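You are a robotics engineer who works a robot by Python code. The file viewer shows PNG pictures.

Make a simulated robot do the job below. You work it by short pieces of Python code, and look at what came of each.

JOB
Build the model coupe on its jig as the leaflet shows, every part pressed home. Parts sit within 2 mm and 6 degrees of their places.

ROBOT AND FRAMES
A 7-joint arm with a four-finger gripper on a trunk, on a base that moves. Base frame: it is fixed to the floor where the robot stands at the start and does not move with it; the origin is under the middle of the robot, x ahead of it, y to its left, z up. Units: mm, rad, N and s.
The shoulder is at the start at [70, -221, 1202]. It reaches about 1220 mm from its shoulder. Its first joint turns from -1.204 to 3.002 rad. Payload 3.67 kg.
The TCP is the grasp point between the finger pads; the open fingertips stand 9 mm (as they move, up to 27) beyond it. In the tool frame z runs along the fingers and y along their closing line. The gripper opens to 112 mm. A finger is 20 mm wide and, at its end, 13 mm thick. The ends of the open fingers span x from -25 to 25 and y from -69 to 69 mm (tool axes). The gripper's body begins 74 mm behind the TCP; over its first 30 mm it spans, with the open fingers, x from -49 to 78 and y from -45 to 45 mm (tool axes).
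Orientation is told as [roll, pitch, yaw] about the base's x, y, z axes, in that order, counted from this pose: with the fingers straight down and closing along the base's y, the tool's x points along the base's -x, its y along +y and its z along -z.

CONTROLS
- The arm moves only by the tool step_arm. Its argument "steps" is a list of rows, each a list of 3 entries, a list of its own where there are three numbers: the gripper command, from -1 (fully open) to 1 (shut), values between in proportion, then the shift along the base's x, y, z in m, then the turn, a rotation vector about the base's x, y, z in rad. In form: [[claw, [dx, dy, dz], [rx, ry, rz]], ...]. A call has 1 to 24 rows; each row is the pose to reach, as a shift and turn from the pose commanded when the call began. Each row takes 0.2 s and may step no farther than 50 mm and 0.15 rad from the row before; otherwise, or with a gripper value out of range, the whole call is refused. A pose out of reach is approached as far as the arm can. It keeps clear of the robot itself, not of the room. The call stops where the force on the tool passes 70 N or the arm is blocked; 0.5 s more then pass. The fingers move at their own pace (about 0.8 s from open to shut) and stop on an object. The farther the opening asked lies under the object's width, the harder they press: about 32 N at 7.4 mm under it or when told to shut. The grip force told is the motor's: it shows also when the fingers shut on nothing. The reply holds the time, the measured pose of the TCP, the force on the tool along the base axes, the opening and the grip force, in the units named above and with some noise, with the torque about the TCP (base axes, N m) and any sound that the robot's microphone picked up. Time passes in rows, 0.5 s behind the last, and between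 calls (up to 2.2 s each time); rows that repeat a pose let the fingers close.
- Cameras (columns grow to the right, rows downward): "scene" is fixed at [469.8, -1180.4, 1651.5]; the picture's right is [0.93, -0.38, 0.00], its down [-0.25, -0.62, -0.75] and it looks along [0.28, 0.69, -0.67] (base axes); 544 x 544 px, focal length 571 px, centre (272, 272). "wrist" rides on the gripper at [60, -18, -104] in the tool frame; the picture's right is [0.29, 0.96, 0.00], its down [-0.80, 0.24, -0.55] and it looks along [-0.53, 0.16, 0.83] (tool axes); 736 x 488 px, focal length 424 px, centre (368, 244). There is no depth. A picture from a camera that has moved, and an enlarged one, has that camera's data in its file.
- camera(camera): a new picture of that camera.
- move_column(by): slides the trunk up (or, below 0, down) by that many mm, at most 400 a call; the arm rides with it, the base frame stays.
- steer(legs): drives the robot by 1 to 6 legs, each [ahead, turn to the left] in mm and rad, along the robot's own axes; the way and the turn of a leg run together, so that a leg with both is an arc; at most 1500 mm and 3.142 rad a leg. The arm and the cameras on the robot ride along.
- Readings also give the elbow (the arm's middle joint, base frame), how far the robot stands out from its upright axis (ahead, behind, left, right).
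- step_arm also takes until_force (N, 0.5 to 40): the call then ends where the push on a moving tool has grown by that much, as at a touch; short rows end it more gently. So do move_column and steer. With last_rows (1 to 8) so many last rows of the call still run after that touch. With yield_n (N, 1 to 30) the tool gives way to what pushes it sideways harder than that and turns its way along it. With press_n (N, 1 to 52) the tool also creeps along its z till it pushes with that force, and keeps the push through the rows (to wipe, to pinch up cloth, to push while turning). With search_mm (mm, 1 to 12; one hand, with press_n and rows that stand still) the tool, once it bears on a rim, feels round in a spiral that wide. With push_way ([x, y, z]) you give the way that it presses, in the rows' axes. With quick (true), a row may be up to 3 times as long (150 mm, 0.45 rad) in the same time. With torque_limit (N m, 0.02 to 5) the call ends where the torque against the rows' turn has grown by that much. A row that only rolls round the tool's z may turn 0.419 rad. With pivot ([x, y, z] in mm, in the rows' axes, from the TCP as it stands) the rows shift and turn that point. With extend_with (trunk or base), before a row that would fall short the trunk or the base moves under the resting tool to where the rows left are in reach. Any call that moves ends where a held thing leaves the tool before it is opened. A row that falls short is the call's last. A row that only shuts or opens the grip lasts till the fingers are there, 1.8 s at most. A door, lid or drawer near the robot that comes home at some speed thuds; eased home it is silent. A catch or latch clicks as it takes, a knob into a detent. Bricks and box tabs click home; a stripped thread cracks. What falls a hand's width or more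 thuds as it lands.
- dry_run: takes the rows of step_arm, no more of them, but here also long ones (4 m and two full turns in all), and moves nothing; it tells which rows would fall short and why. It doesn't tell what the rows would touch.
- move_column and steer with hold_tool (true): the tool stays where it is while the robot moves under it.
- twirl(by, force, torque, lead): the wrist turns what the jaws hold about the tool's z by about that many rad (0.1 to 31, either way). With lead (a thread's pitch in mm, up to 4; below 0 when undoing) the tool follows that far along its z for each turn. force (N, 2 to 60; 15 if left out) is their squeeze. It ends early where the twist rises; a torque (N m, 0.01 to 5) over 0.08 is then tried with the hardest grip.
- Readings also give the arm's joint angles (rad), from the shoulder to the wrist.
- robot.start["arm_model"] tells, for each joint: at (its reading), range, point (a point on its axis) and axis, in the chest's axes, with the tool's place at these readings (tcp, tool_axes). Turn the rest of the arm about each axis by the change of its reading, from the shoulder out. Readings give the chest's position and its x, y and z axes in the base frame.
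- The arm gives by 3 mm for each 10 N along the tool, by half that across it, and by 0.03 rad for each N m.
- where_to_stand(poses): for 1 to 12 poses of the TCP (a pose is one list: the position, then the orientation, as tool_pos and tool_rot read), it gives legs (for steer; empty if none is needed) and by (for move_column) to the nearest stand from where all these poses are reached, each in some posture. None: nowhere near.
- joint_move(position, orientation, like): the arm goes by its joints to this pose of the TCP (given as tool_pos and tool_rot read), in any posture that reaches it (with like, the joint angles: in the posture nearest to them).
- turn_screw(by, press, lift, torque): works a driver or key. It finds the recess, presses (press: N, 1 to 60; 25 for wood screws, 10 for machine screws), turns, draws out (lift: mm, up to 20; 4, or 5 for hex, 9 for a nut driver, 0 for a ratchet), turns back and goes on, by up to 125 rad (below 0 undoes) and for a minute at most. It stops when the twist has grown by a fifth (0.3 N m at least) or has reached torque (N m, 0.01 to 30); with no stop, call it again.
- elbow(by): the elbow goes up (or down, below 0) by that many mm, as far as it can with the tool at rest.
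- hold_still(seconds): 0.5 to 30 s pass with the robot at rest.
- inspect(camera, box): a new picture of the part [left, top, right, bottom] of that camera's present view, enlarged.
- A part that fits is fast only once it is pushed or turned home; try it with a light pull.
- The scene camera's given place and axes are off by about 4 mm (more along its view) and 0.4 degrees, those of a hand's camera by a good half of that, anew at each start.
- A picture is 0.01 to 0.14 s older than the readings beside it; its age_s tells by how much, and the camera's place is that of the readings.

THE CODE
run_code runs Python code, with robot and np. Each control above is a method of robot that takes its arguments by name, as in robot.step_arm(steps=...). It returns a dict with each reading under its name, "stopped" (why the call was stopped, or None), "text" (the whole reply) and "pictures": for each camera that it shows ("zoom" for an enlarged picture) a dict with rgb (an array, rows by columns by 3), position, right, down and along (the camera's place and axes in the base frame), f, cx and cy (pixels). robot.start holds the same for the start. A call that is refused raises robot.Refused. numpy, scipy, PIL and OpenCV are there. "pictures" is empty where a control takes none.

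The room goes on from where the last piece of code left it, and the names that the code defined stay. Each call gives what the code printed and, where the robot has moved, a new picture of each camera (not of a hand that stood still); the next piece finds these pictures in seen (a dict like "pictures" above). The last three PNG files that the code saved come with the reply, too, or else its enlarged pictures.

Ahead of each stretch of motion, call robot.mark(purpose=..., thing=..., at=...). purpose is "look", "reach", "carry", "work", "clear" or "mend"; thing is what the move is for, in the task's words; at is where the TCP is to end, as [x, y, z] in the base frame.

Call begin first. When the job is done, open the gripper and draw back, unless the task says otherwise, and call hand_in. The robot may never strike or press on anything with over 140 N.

Request:
begin()

```text
The code runs in /workdir/runs/start0.
time: 0.0
tool_pos: [571.8, -458.6, 1183.5]
tool_rot: [0.0, 0.001, 0.0]
force: [-0.4, 0.2, 0.0]
torque: [0.01, 0.0, -0.01]
width: 111.9
grip_force: 0.0
joint angles: [2.852, 0.012, -0.504, 2.028, 0.171, -0.86, -0.6]
elbow: [248.8, -244.4, 1692.9]
trunk travel left (down, up): [-650.0, 190.0]
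robot x, y, heading: [2.8, 3.1, -0.0]
stands out: [642.0, 280.0, 300.0, 538.0]
chest position: [0.9, -1.2, 1201.9]
chest axes: [[1.0, 0.0, -0.0001], [0.0, 1.0, 0.0004], [0.0001, -0.0004, 1.0]]
at 0 s; pictures: scene, wrist
```

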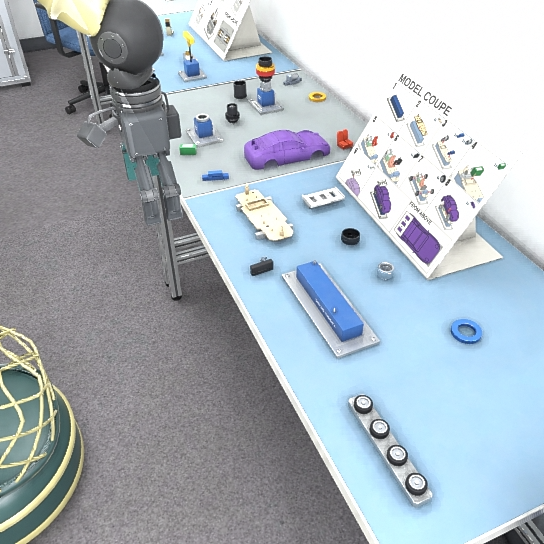

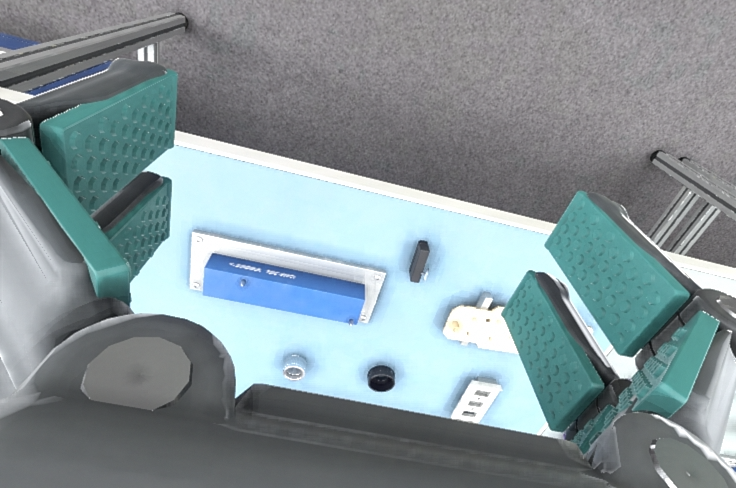

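```python
import numpy as np, cv2
from PIL import Image
print(robot.start.keys())
for k,v in robot.start.items():
    if k!='pictures': print(k,v)
for k,p in robot.start['pictures'].items():
    print(k,{a:b for a,b in p.items() if a!='rgb'})
r=robot.inspect(camera='scene',box=[330,60,520,290])
print(r['text'])
z=r['pictures']['zoom']; print({a:b for a,b in z.items() if a!='rgb'}, z['rgb'].shape)
```

```text
dict_keys(['stopped', 'text', 'time', 'tool_pos', 'tool_rot', 'force', 'torque', 'width', 'grip_force', 'joint angles', 'elbow', 'trunk travel left (down, up)', 'robot x, y, heading', 'stands out', 'chest position', 'chest axes', 'pictures', 'arm_model'])
stopped None
text time: 0.0
tool_pos: [571.8, -458.6, 1183.5]
tool_rot: [0.0, 0.001, 0.0]
force: [-0.4, 0.2, 0.0]
torque: [0.01, 0.0, -0.01]
width: 111.9
grip_force: 0.0
joint angles: [2.852, 0.012, -0.504, 2.028, 0.171, -0.86, -0.6]
elbow: [248.8, -244.4, 1692.9]
trunk travel left (down, up): [-650.0, 190.0]
robot x, y, heading: [2.8, 3.1, -0.0]
stands out: [642.0, 280.0, 300.0, 538.0]
chest position: [0.9, -1.2, 1201.9]
chest axes: [[1.0, 0.0, -0.0001], [0.0, 1.0, 0.0004], [0.0001, -0.0004, 1.0]]
time 0.0
tool_pos [571.8, -458.6, 1183.5]
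tool_rot [0.0, 0.001, 0.0]
force [-0.4, 0.2, 0.0]
torque [0.01, 0.0, -0.01]
width 111.9
grip_force 0.0
joint angles [2.852, 0.012, -0.504, 2.028, 0.171, -0.86, -0.6]
elbow [248.8, -244.4, 1692.9]
trunk travel left (down, up) [-650.0, 190.0]
robot x, y, heading [2.8, 3.1, -0.0]
stands out [642.0, 280.0, 300.0, 538.0]
chest position [0.9, -1.2, 1201.9]
chest axes [[1.0, 0.0, -0.0001], [0.0, 1.0, 0.0004], [0.0001, -0.0004, 1.0]]
arm_model {'at': [2.85134, 0.01169, -0.50388, 2.02737, 0.17017, -0.86027, -0.60039], 'range': [[-1.15192, 2.96706], [-0.40143, 2.56563], [-2.56563, 2.56563], [0.03491, 2.51327], [-2.86234, 2.86234], [-2.00713, 2.00713], [-3.00197, 3.00197]], 'point': [[69.8, -135.7, 0.1], [69.8, -221.0, 0.2], [114.5, -222.8, 149.6], [249.2, -244.6, 489.1], [368.2, -318.5, 416.2], [572.4, -458.4, 203.5], [572.4, -458.4, 148.5]], 'axis': [[0.0, -1.0, 0.0004], [0.9582, -0.0001, -0.2861], [0.2861, -0.0113, 0.9581], [0.4656, 0.8756, -0.1287], [0.6257, -0.4284, -0.6519], [-0.5649, -0.8252, 0.0002], [0.0002, -0.0003, -1.0]], 'slides': [False, False, False, False, False, False, False], 'tcp': [572.5, -458.5, -18.0], 'tool_axes': [[-1.0, 0.0, -0.0002], [0.0, 1.0, -0.0003], [0.0002, -0.0003, -1.0]]}
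scene {'position': array([  469.8, -1180.4,  1651.5]), 'right': array([ 0.925, -0.38 ,  0.   ]), 'down': array([-0.2533, -0.6165, -0.7455]), 'along': array([ 0.2833,  0.6896, -0.6665]), 'f': 571.1, 'cx': 272.0, 'cy': 272.0, 'age_s': 0.026}
wrist {'position': array([ 512.5, -476.7, 1288.7]), 'right': array([-0.2885,  0.9575, -0.    ]), 'down': array([0.7969, 0.2402, 0.5543]), 'along': array([ 0.5307,  0.16  , -0.8323]), 'f': 424.4, 'cx': 368.0, 'cy': 244.0, 'age_s': 0.021}
2.37 times; it has an f, cx and cy of its own
{'position': array([  469.8, -1180.4,  1651.5]), 'right': array([ 0.925, -0.38 ,  0.   ]), 'down': array([-0.2533, -0.6165, -0.7455]), 'along': array([ 0.2833,  0.6896, -0.6665]), 'f': 1350.8, 'cx': -89.9, 'cy': 501.4, 'age_s': 0.026} (544, 544, 3)
at 0 s; pictures: 002_zoom.png
```

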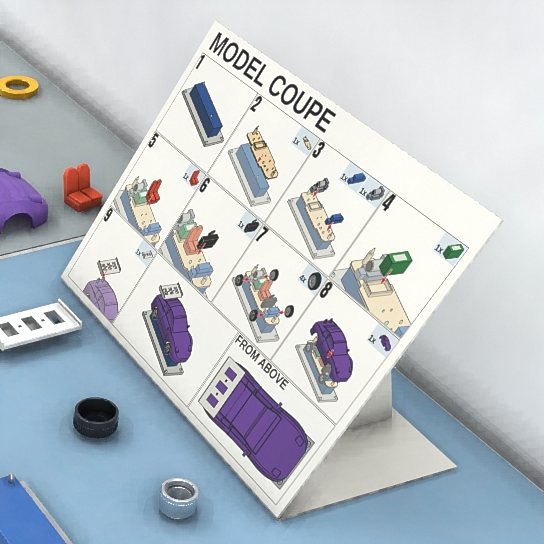

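```python
def cam(p): return {k:(np.array(v,float) if k in('position','right','down','along') else v) for k,v in p.items()}
def ray(p,u,v):
    d=p['along']+p['right']*(u-p['cx'])/p['f']+p['down']*(v-p['cy'])/p['f']
    return d/np.linalg.norm(d)
def hit(p,u,v,z):
    d=ray(p,u,v); t=(z-p['position'][2])/d[2]; return p['position']+t*d
def proj(p,X):
    X=np.asarray(X,float)-p['position']
    w=X@p['along']
    return np.stack([p['cx']+p['f']*(X@p['right'])/w, p['cy']+p['f']*(X@p['down'])/w],-1)
def tri(obs):
    A=np.zeros((3,3));b=np.zeros(3)
    for p,u,v in obs:
        d=ray(p,u,v);M=np.eye(3)-np.outer(d,d);A+=M;b+=M@p['position']
    X=np.linalg.solve(A,b)
    return X,[np.round(proj(p,X)-[u,v],1) for p,u,v in obs]
def save(img,name): Image.fromarray(np.asarray(img).astype(np.uint8)).save(name)
def zoom(camn,box):
    return robot.inspect(camera=camn,box=[int(b) for b in box])['pictures']['zoom']
S0=robot.start['pictures']['scene']; W0=robot.start['pictures']['wrist']
def mosaic(camn,x0,y0,nx,ny,step=90,rep=1):
    base=S0
    big=np.zeros((ny*step*6,nx*step*6,3),np.float32)
    for j in range(ny):
        for i in range(nx):
            acc=0
            for r_ in range(rep):
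                z=zoom(camn,[x0+i*step,y0+j*step,x0+(i+1)*step,y0+(j+1)*step])
                acc=acc+cv2.resize(z['rgb'],(step*6,step*6),interpolation=cv2.INTER_CUBIC).astype(np.float32)
            big[j*step*6:(j+1)*step*6,i*step*6:(i+1)*step*6]=acc/rep
    p=dict(base); p['rgb']=big.astype(np.uint8); p['f']=base['f']*6; p['cx']=(base['cx']-x0)*6; p['cy']=(base['cy']-y0)*6
    return p
L=mosaic('scene',330,60,2,3,rep=2)
save(L['rgb'],'leaf.png')
```

```text
at 0 s; pictures: leaf.png
```

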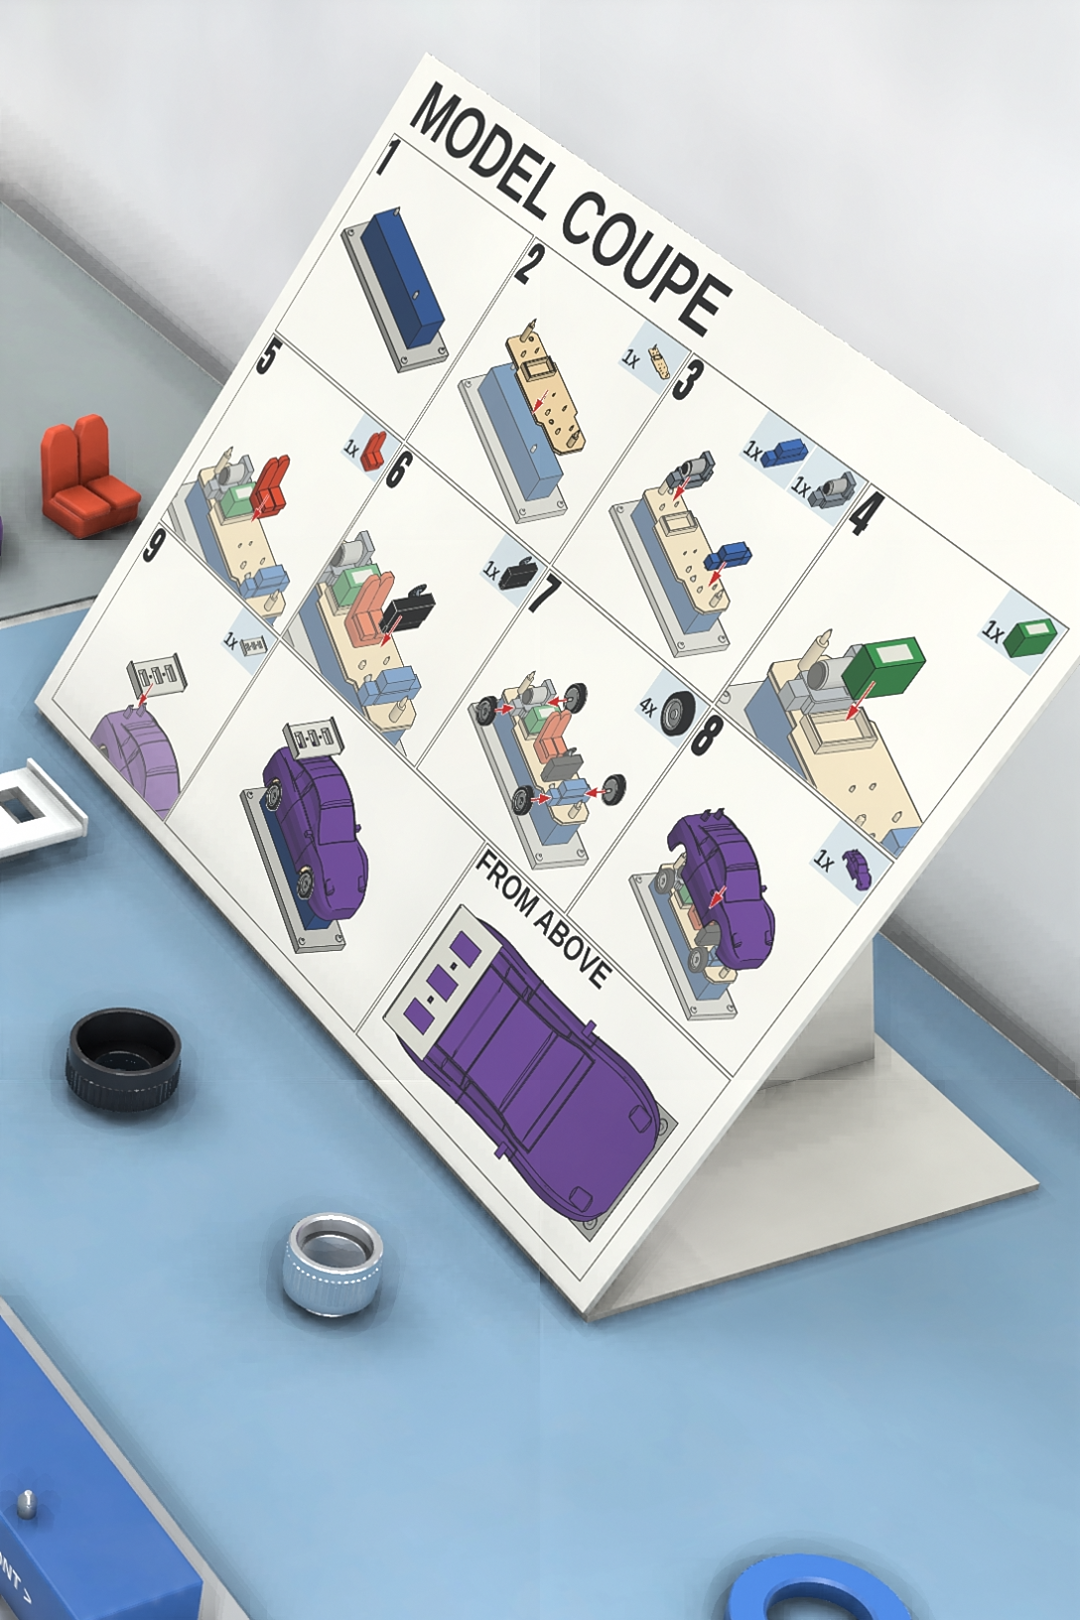

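```python
L=mosaic('scene',330,60,3,3,rep=3)
src=np.float32([[427,52],[1104,520],[587,1318],[35,702]])
# top right corner check
print(L['rgb'].shape)
H=cv2.getPerspectiveTransform(src,np.float32([[0,0],[2400,0],[2400,2000],[0,2000]]))
R=cv2.warpPerspective(L['rgb'],H,(2400,2000),flags=cv2.INTER_CUBIC)
save(R[200:850],'r1.png'); save(R[780:1400],'r2.png'); save(R[1340:],'r3.png')
```

```text
Traceback (most recent call last):
  File "code3", line 2, in <module>
    L=mosaic('scene',330,60,3,3,rep=3)
  File "code2", line 29, in mosaic
    z=zoom(camn,[x0+i*step,y0+j*step,x0+(i+1)*step,y0+(j+1)*step])
  File "code2", line 20, in zoom
    return robot.inspect(camera=camn,box=[int(b) for b in box])['pictures']['zoom']
           ~~~~~~~~~~~~~^^^^^^^^^^^^^^^^^^^^^^^^^^^^^^^^^^^^^^^
Refused: 600 is not a number from 0 to 544
at 0 s; pictures: 018_zoom.png, 019_zoom.png, 020_zoom.png
```

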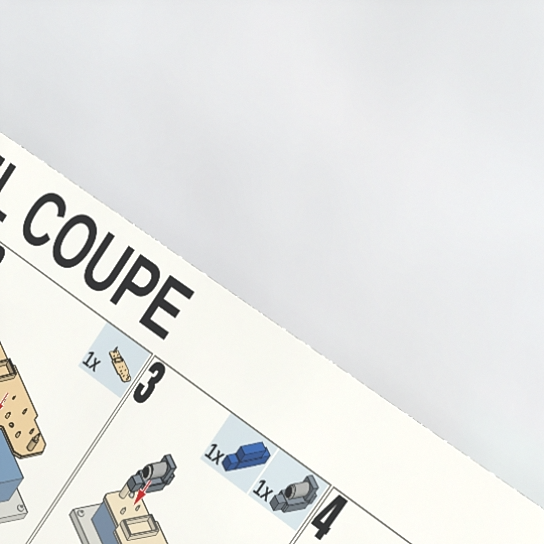

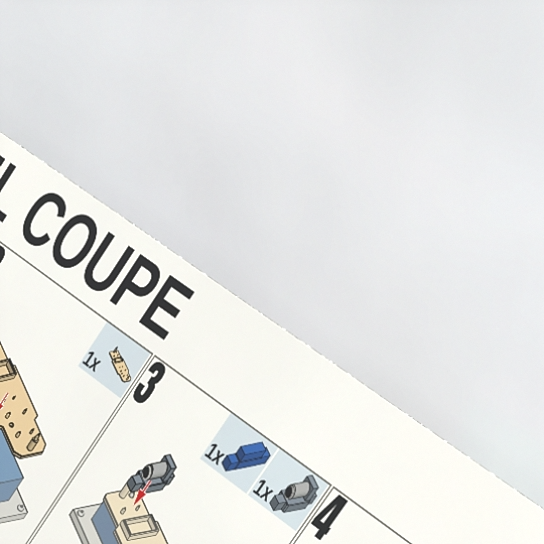

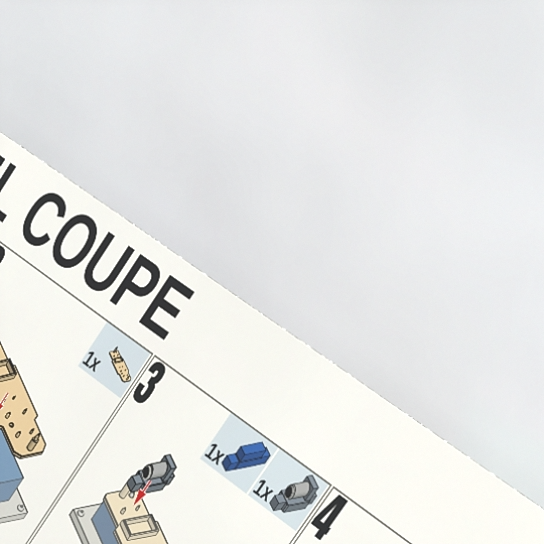

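```python
M1=mosaic('scene',170,40,2,2,rep=2); save(M1['rgb'],'m1.png')
M2=mosaic('scene',220,175,2,2,rep=2); save(M2['rgb'],'m2.png')
M3=mosaic('scene',320,340,2,2,rep=2); save(M3['rgb'],'m3.png')
```

```text
at 0 s; pictures: m1.png, m2.png, m3.png
```

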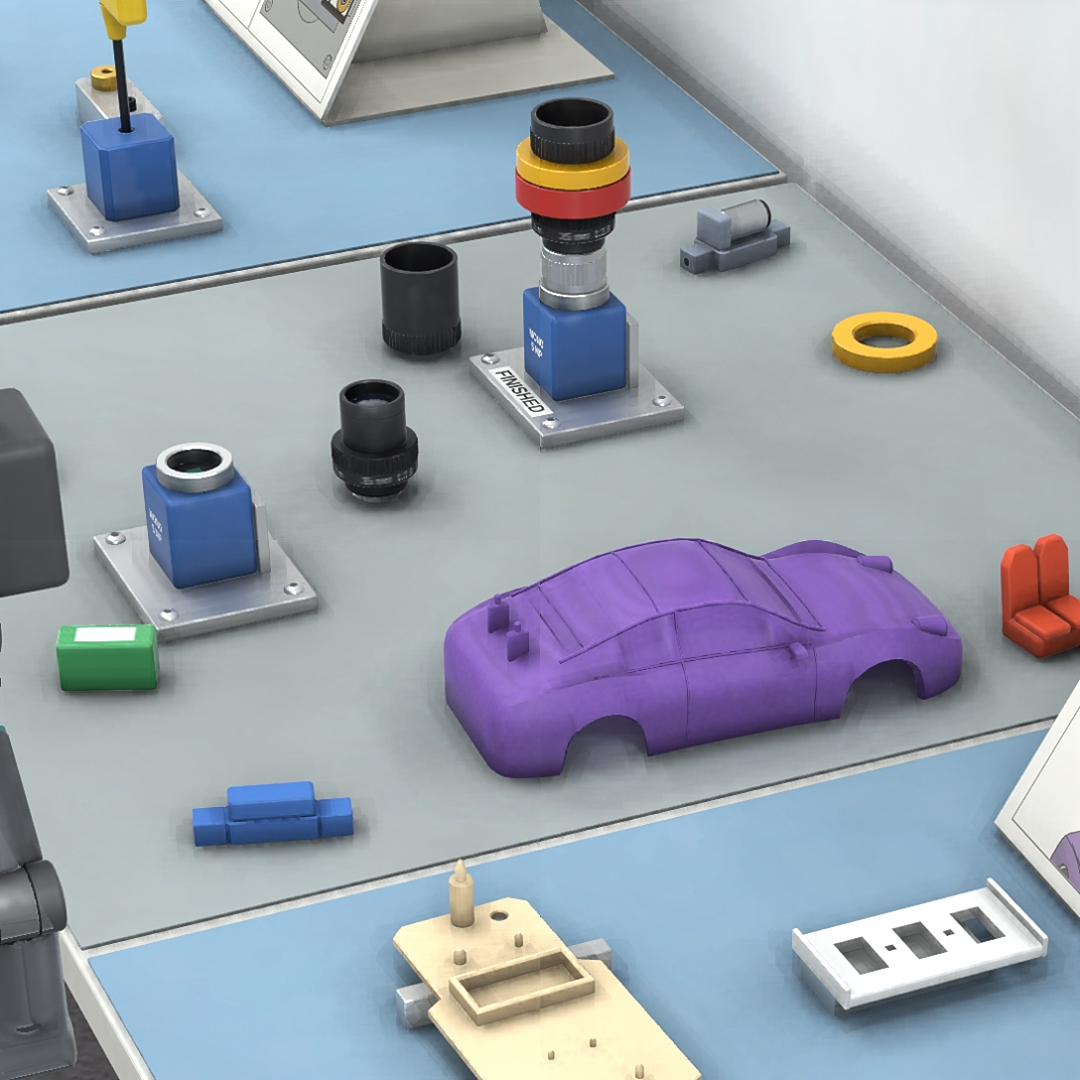

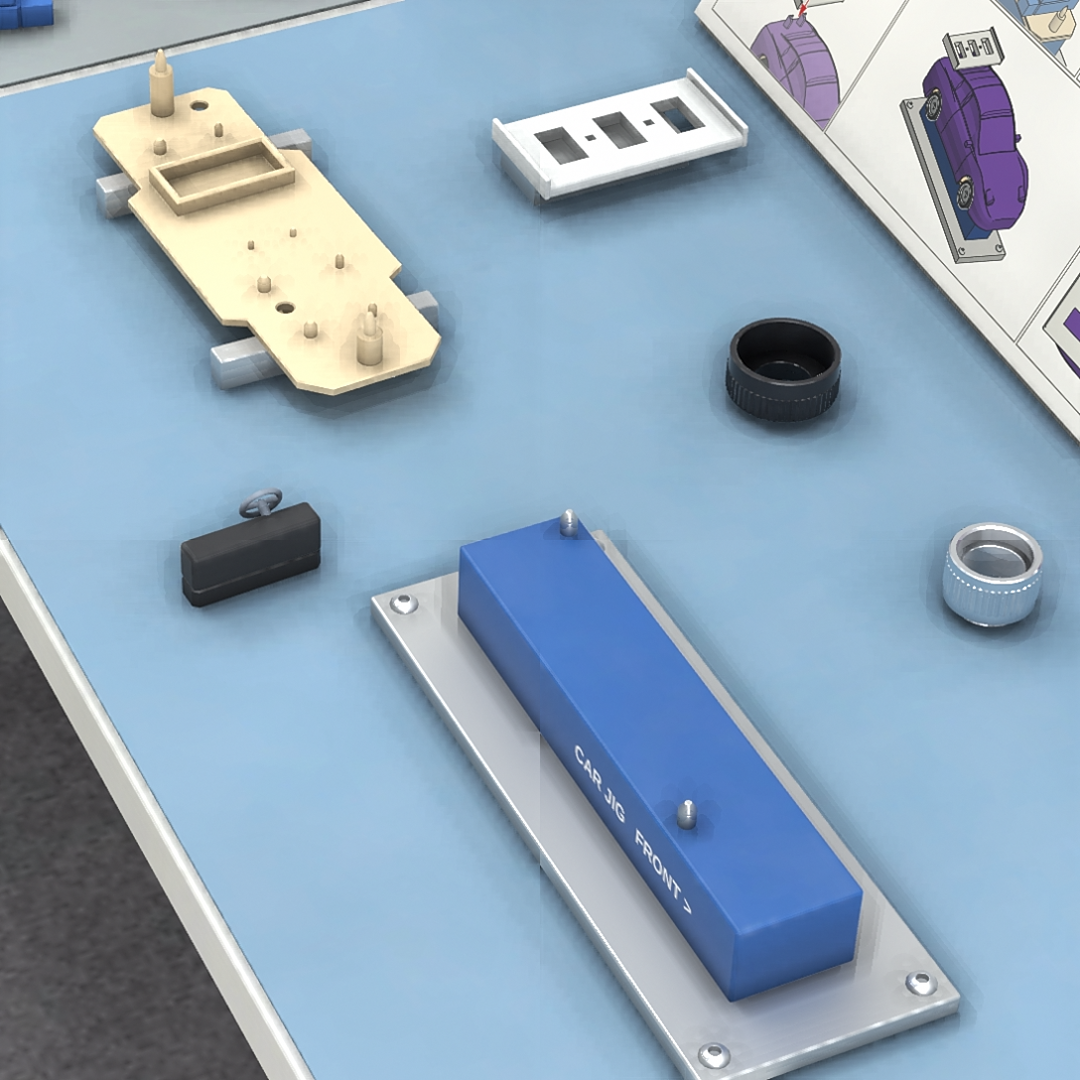

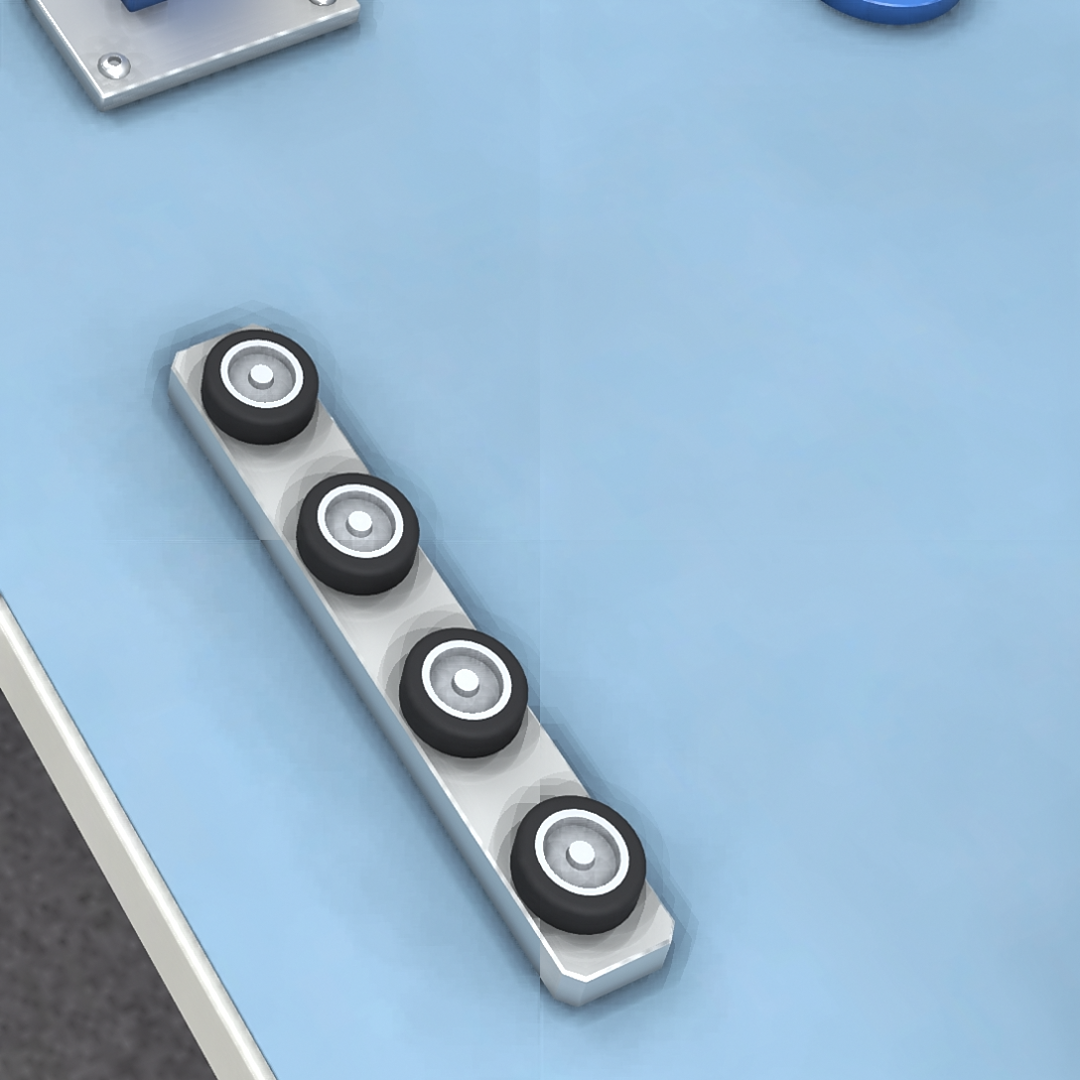

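```python
L=mosaic('scene',333,90,2,2,rep=4)
Lb=mosaic('scene',333,200,2,1,rep=3)
L=mosaic('scene',333,60,2,3,rep=4)
src=np.float32([[427-18,52],[1104-18,520],[587-18,1318],[35-18,702]])
H=cv2.getPerspectiveTransform(src,np.float32([[0,0],[2400,0],[2400,2000],[0,2000]]))
R=cv2.warpPerspective(L['rgb'],H,(2400,2000),flags=cv2.INTER_CUBIC)
save(R[200:850],'r1.png'); save(R[780:1400],'r2.png'); save(R[1340:],'r3.png')
```

```text
at 0 s; pictures: none, as the robot has not moved
```

```python
import os
print(os.getcwd(), [f for f in os.listdir('.') if 'zoom' not in f])
save(R[200:850,:1250],'ra.png'); save(R[200:850,1150:],'rb.png'); save(R[780:1400,:1250],'rc.png')
```

```text
/workdir/runs/start0 ['r3.png', 'now.json', '.link', 'r1.png', 'm2.png', 'leaf.png', '.new', '.mark', '.shown', 'm1.png', 'printed.txt', 'r2.png', 'pics', 'm3.png']
at 0 s; pictures: ra.png, rb.png, rc.png
```

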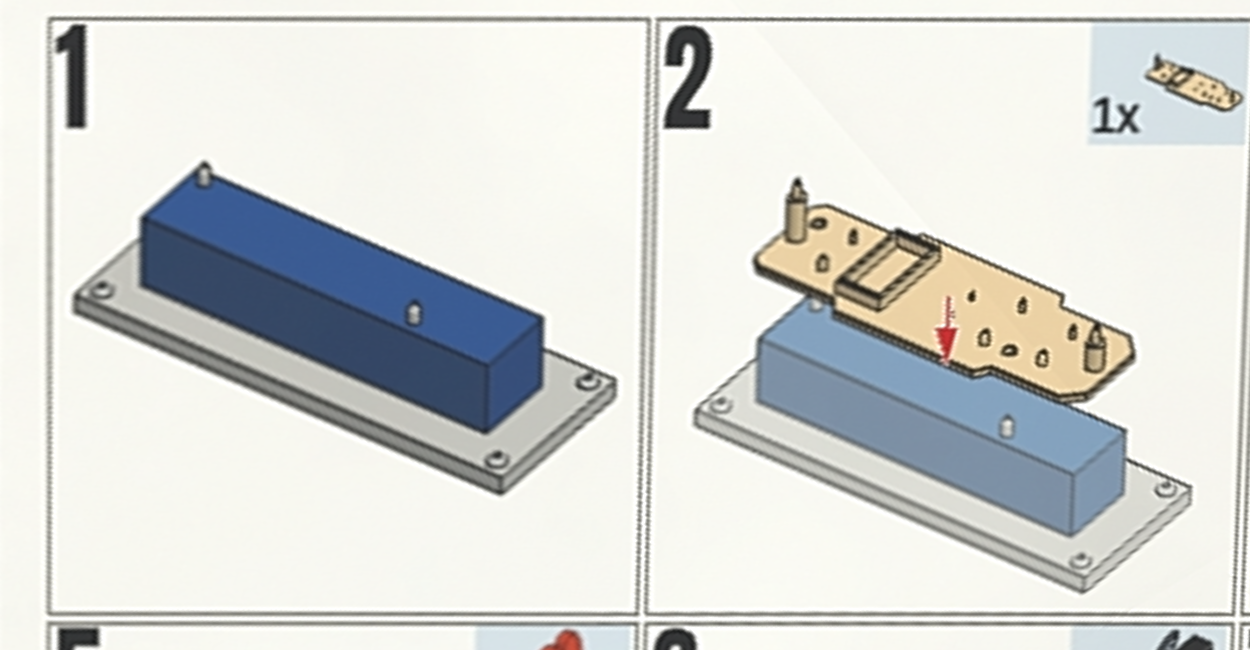

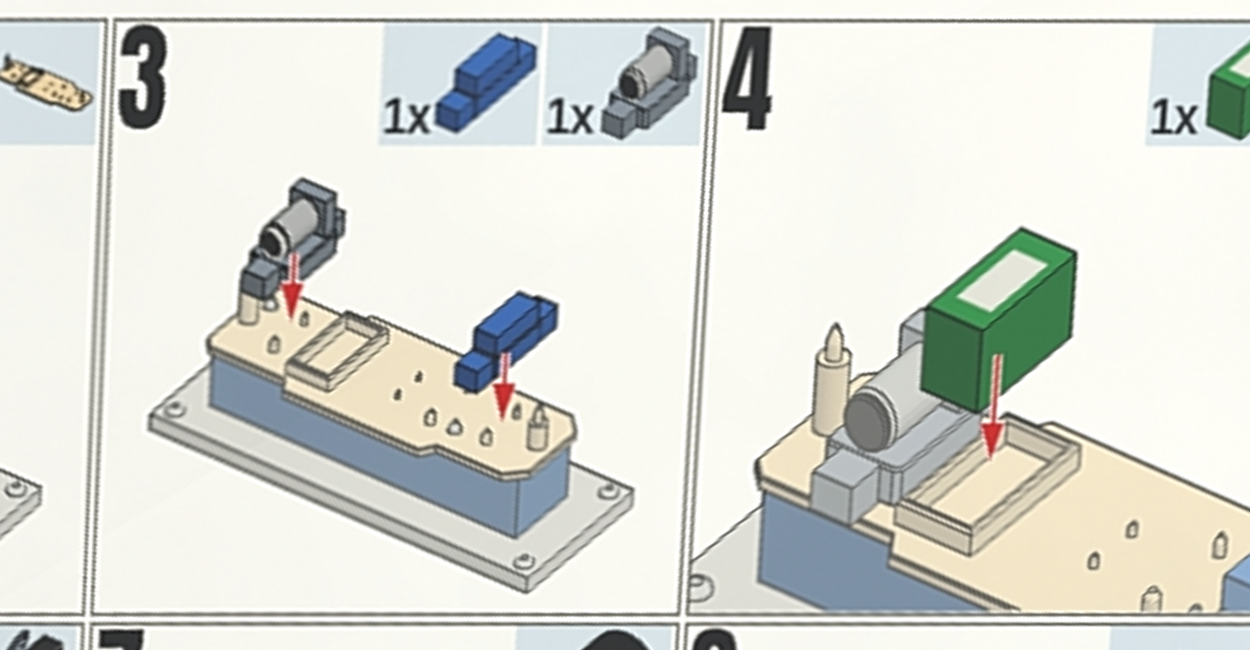

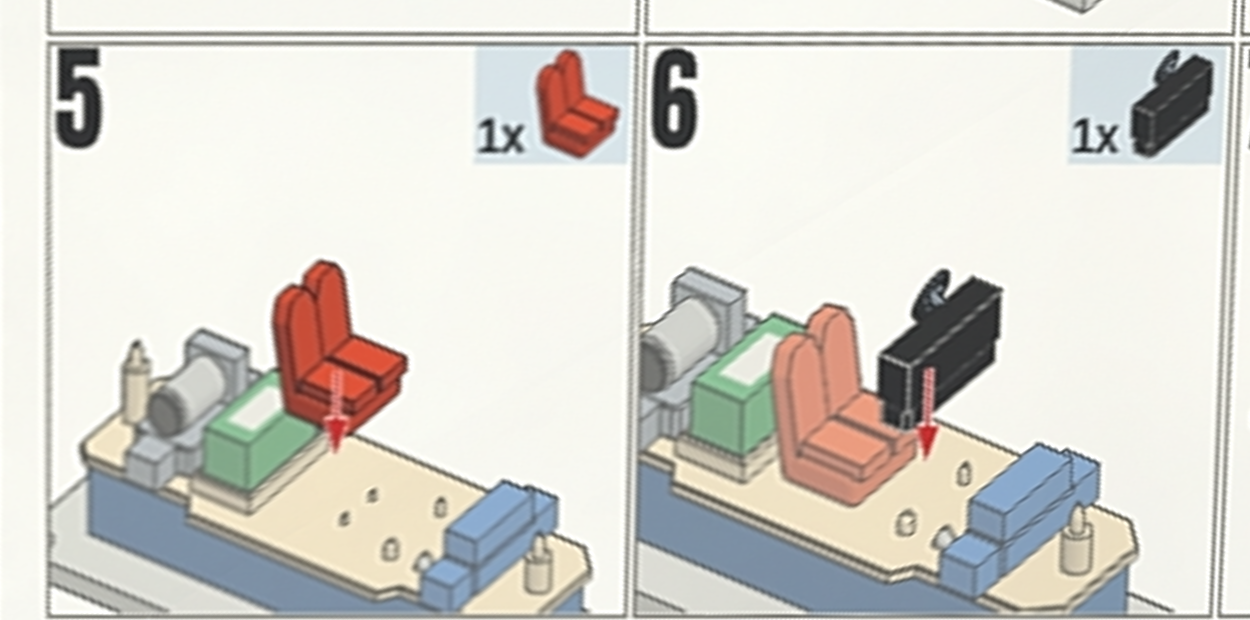

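```python
save(R[780:1400,1150:],'rd.png'); save(R[1360:,:1250],'re.png'); save(R[1360:,1150:],'rf.png')
```

```text
at 0 s; pictures: rd.png, re.png, rf.png
```

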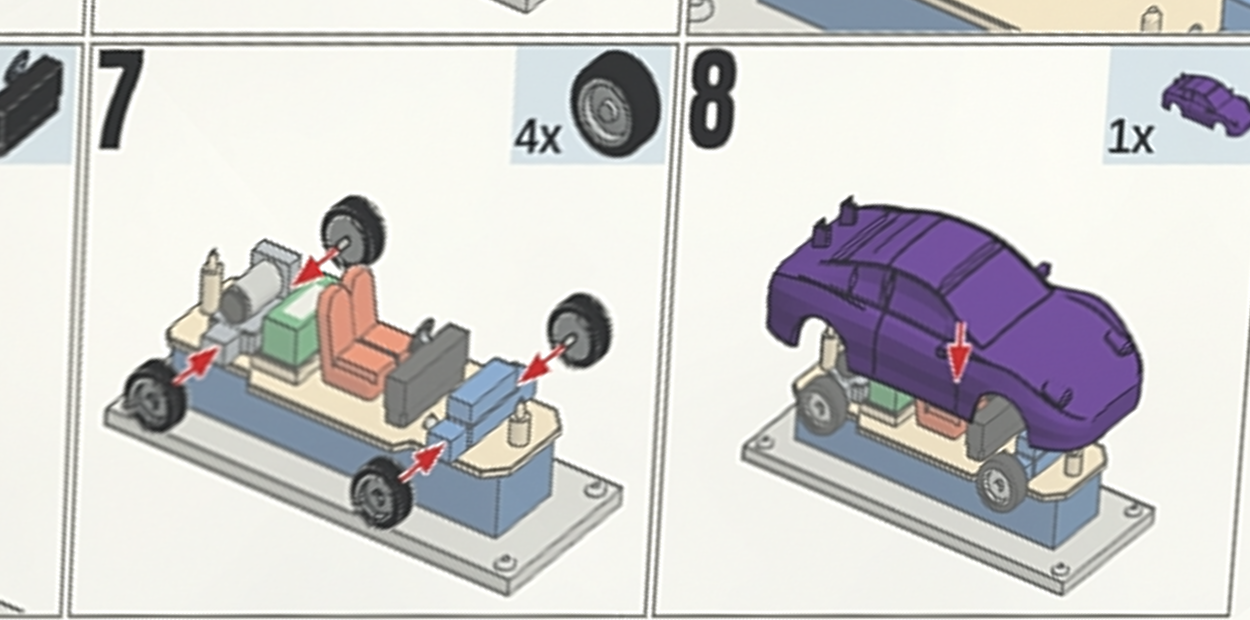

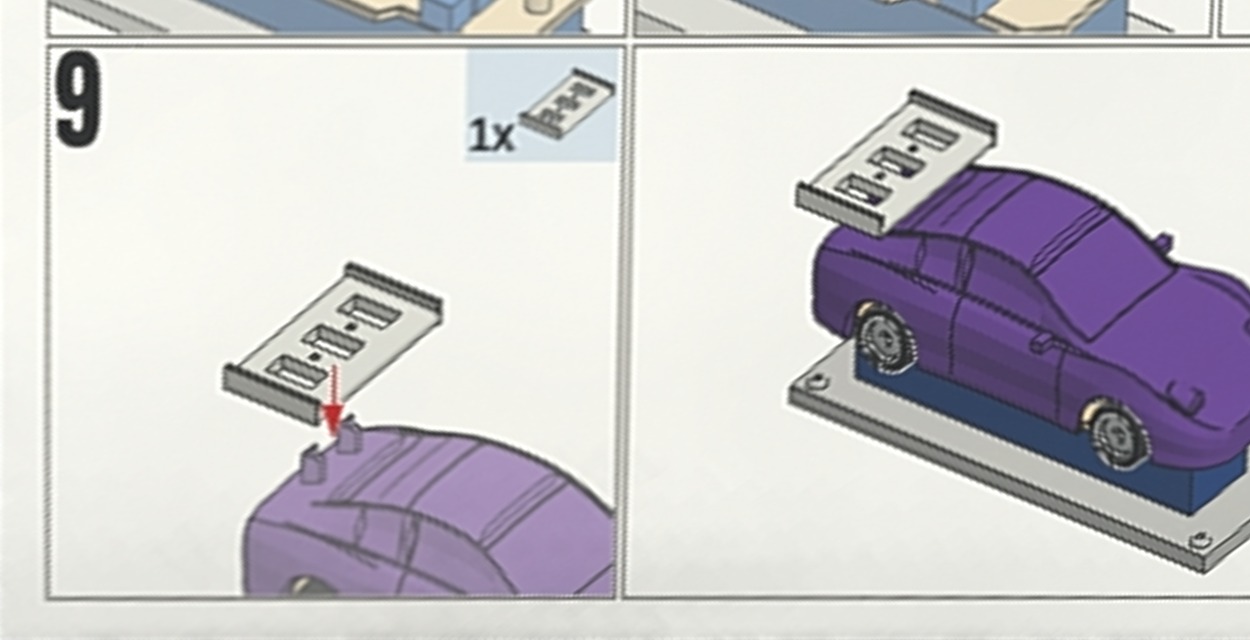

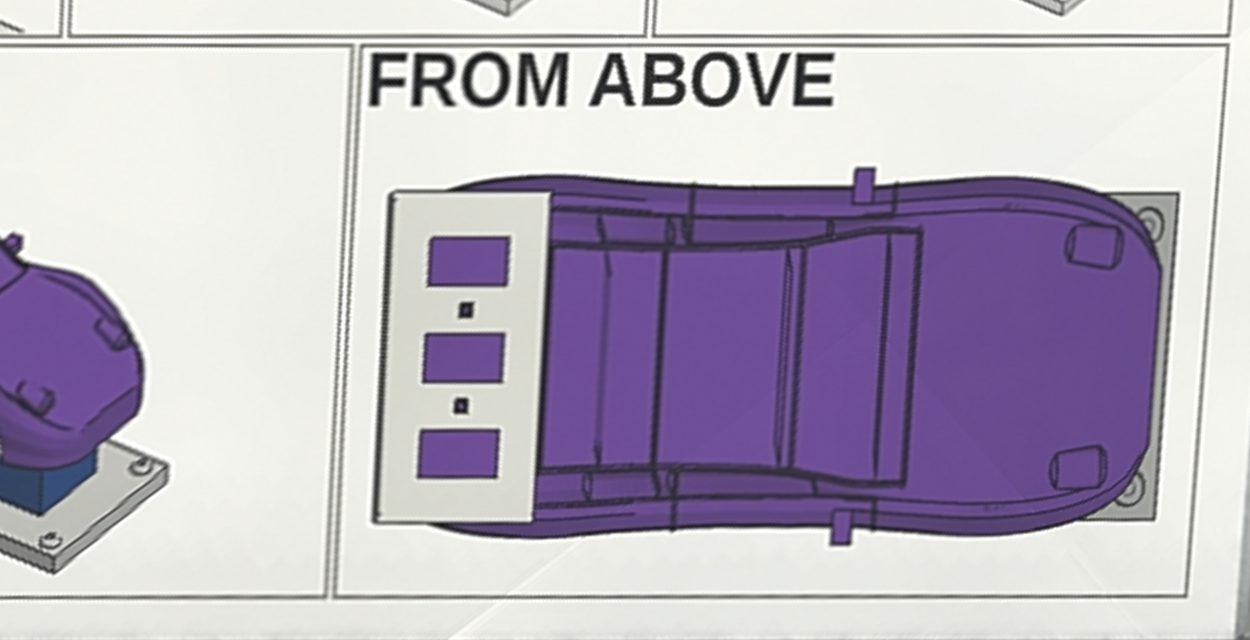

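```python
import itertools
_n=itertools.count(1)
def show(img,tag='v'):
    name=f'{tag}{next(_n)}.png'; save(img,name); return name
def mos(camn,box,k=6,rep=1):
    # mosaic of box at k-times
    W,Hh=(544,544) if camn=='scene' else (736,488)
    x0,y0,x1,y1=[int(round(b)) for b in box]
    x0=max(0,x0);y0=max(0,y0);x1=min(W,x1);y1=min(Hh,y1)
    base=robot.camera(camera=camn)['pictures'][camn]
    sw,sh=int(W/k),int(Hh/k)
    big=np.zeros(((y1-y0)*k,(x1-x0)*k,3),np.float32); wt=np.zeros(big.shape[:2],np.float32)
    xs=list(range(x0,x1,sw-4)); ys=list(range(y0,y1,sh-4))
    for yy in ys:
        for xx in xs:
            xa=min(xx,W-sw); ya=min(yy,Hh-sh)
            for r_ in range(rep):
                z=zoom(camn,[xa,ya,xa+sw,ya+sh])
                s=base['f']*k/z['f']
                cx=(base['cx']-x0)*k; cy=(base['cy']-y0)*k
                # pixel-edge coordinates -> cv2 centre coords
                A=np.array([[s,0,cx-s*z['cx']+0.5*s-0.5],[0,s,cy-s*z['cy']+0.5*s-0.5]])
                big+=cv2.warpAffine(z['rgb'].astype(np.float32),A,(big.shape[1],big.shape[0]),flags=cv2.INTER_LINEAR)
                wt+=cv2.warpAffine(np.ones(z['rgb'].shape[:2],np.float32),A,(big.shape[1],big.shape[0]),flags=cv2.INTER_LINEAR)
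    p=dict(base); p['rgb']=np.clip(big/np.maximum(wt,1e-3)[...,None],0,255).astype(np.uint8); p['f']=base['f']*k; p['cx']=(base['cx']-x0)*k; p['cy']=(base['cy']-y0)*k
    return p
Wj=mos('wrist',[180,220,400,340],rep=2); show(Wj['rgb'])
Wc=mos('wrist',[390,230,540,430],rep=2); show(Wc['rgb'])
z=zoom('wrist',[180,220,302,301]); print(z['rgb'].shape,z['f'],z['cx'],z['cy'])
```

```text
(488, 736, 3) 2556.9 1133.1 144.6
at 0 s; pictures: v1.png, v2.png
```

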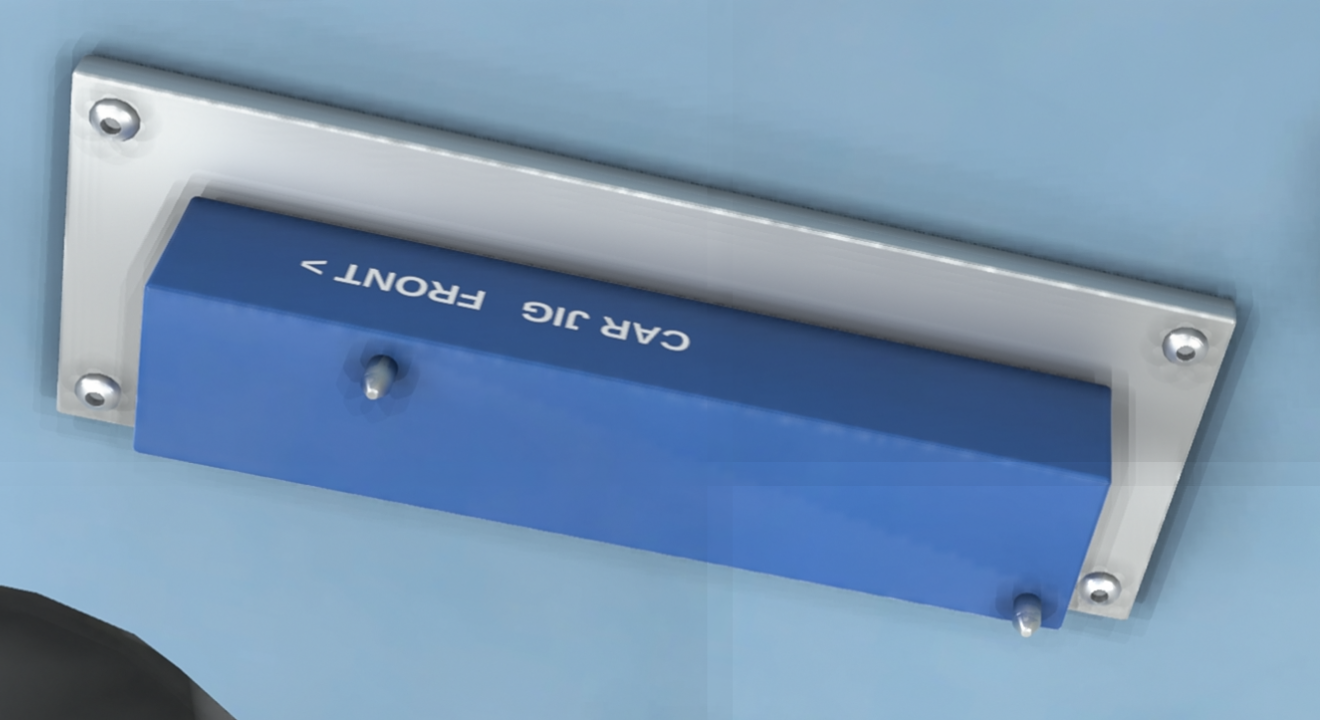

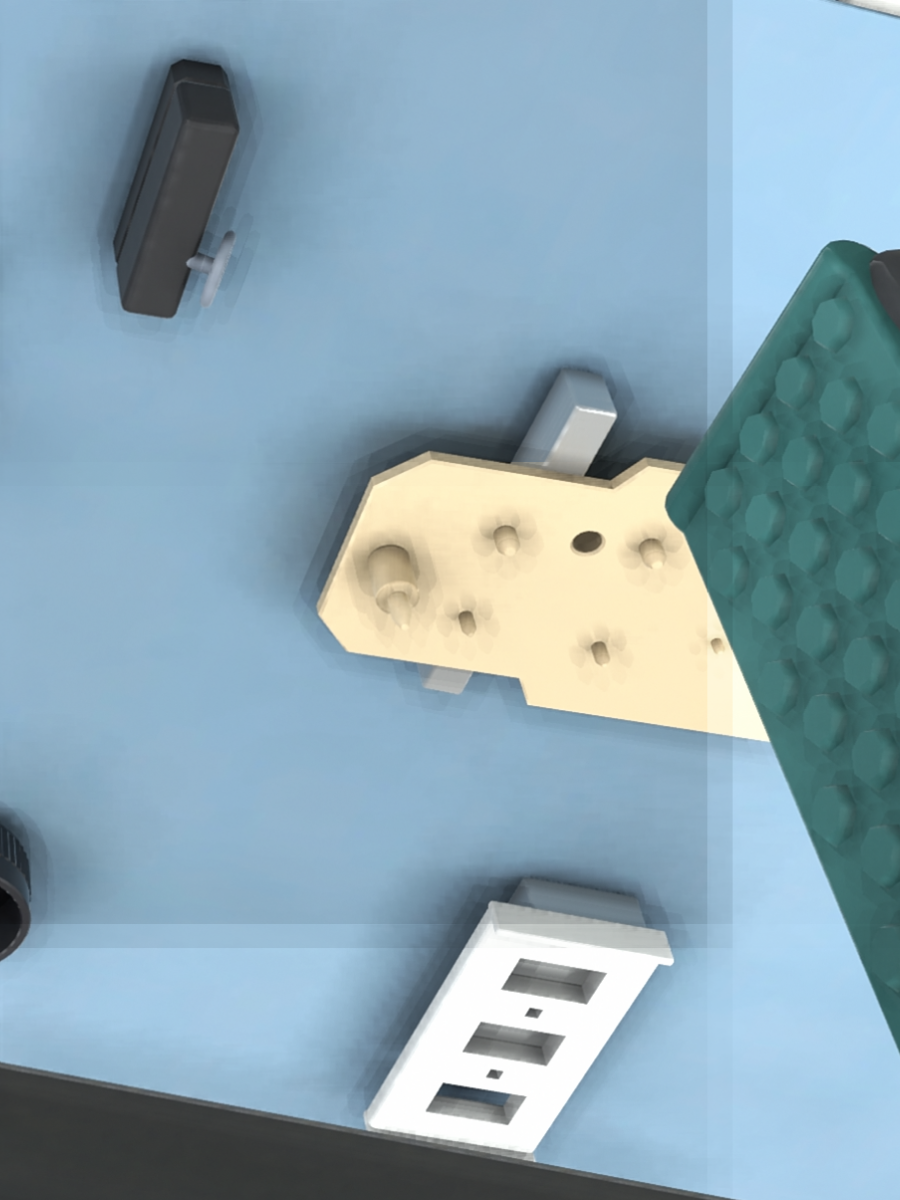

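```python
np.set_printoptions(precision=2,suppress=True,linewidth=150)
pts={
'scr_FR':((714,1053),(111,122)), 'scr_FL':((921,981),(95,395)), 'scr_RR':((404,602),(1185,350)),
'blk_FR':((736,936),(147,286)),'blk_FL':((862,891),(135,450)),'blk_RR':((460,547),(1111,482)),
'blkb_FR':((731,1001),(196,197)),'blkb_RR':((459,611),(1110,386)),
'pinF':((688,802),(373,395)),'pinR':((569,511),(1027,632)),
}
J={}
for k,(a,b) in pts.items():
    X,e=tri([(M2,*a),(Wj,*b)]); J[k]=X; print(k,X,e)
pts={'holeF':((285,308),(588,542)),'postF':((371,312),(404,628)),'axFR':((311,323),(508,553)),'axFL':((373,304),(468,632)),'dashR':((264,278),(654,566)),'dashL':((340,256),(601,662)),'seatL':((293,229),(717,652)),
'c1':((297,386),(432,460)),'c2':((333,390),(372,485)),'c3':((430,362),(318,612)),'c4':((440,337),(348,651)),
'wh1':((590,138),(534,1013)),'wh2':((649,122),(494,1074))}
for k,(a,b) in pts.items():
    X,e=tri([(M2,*a),(Wc,*b)]); J[k]=X; print(k,X,e)
```

```text
scr_FR [ 844.62 -594.65  849.73] [array([ 5.2, -6.2]), array([  0.1, -12. ])]
scr_FL [ 918.16 -592.59  849.95] [array([ 5.8, -8.3]), array([ -0.2, -14.3])]
scr_RR [ 841.69 -364.47  844.  ] [array([ 4.4, -6.5]), array([ -0.5, -12.4])]
blk_FR [ 859.04 -576.94  879.36] [array([ 6.3, -8.4]), array([ -0.1, -15.9])]
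blk_FL [ 902.96 -575.59  880.03] [array([ 5.4, -8.1]), array([ -0.3, -14.4])]
blk_RR [ 856.67 -377.01  875.28] [array([ 4.5, -7.4]), array([ -1., -14.])]
blkb_FR [ 860.   -576.59  847.97] [array([ 5.1, -6.4]), array([  0. , -11.9])]
blkb_RR [ 856.68 -377.27  844.55] [array([ 3.3, -4.9]), array([-0.3, -9.1])]
pinF [ 866.12 -528.78  888.92] [array([ 5.1, -7.4]), array([ -0.3, -13.8])]
pinR [ 893.71 -385.03  886.17] [array([ 4.3, -8. ]), array([ -1.4, -14.3])]
holeF [ 865.2  -194.08  847.85] [array([ 3.6, -7.5]), array([ -2.6, -13.6])]
postF [ 882.24 -238.17  872.03] [array([ 3.5, -7.8]), array([ -2.7, -13.9])]
axFR [ 867.53 -215.24  855.15] [array([ 4. , -8.2]), array([ -2.7, -14.9])]
axFL [ 893.77 -213.65  855.46] [array([ 3.5, -8. ]), array([ -2.9, -14. ])]
dashR [ 862.   -180.6   854.38] [array([ 3.9, -8.5]), array([ -3.3, -15.4])]
dashL [ 894.77 -178.34  854.21] [array([ 3.4, -8.4]), array([ -3.5, -14.6])]
seatL [ 885.8  -151.43  851.71] [array([ 3.4, -8.4]), array([ -3.8, -14.7])]
c1 [ 852.18 -239.36  846.97] [array([ 4.7, -8.6]), array([ -2.2, -15.9])]
c2 [ 861.91 -250.5   849.63] [array([ 3.9, -7.2]), array([ -1.8, -13.2])]
c3 [ 903.41 -246.95  848.82] [array([ 4.1, -8.8]), array([ -2.7, -15.3])]
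c4 [ 912.45 -235.69  850.09] [array([ 3.9, -8.8]), array([ -2.9, -15.1])]
wh1 [1023.9  -135.89  851.1 ] [array([  2.9, -11.7]), array([ -6.3, -18.3])]
wh2 [1051.06 -135.43  851.63] [array([  2.6, -11.5]), array([ -6.2, -17.7])]
at 0 s; pictures: none, as the robot has not moved
```

```python
G=mos('scene',[100,130,200,240],rep=2); 
print(proj(G,[571.8,-458.6,1183.5]))
show(cv2.resize(G['rgb'],None,fx=1.6,fy=1.6,interpolation=cv2.INTER_CUBIC))
GW=mos('wrist',[0,0,736,488],k=2); show(GW['rgb'])
for i in range(6):
    r=robot.camera(camera='wrist'); p=r['pictures']['wrist']
    print(r.get('tool_pos'),r.get('tool_rot'),p['position'],p['along']*100,p['right']*100, r.keys() if i==0 else '')
print(r['text'])
```

```text
[296.75 353.76]
None None [ 512.5 -476.7 1288.7] [ 53.07  16.   -83.23] [-28.85  95.75  -0.  ] dict_keys(['stopped', 'text', 'taken', 'pictures'])
None None [ 512.5 -476.7 1288.7] [ 53.07  16.   -83.23] [-28.85  95.75  -0.  ] 
None None [ 512.5 -476.7 1288.7] [ 53.07  16.   -83.23] [-28.85  95.75  -0.  ] 
None None [ 512.5 -476.7 1288.7] [ 53.07  16.   -83.23] [-28.85  95.75  -0.  ] 
None None [ 512.5 -476.7 1288.7] [ 53.07  16.   -83.23] [-28.85  95.75  -0.  ] 
None None [ 512.5 -476.7 1288.7] [ 53.07  16.   -83.23] [-28.85  95.75  -0.  ] 
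taken
at 0 s; pictures: v3.png, v4.png
```

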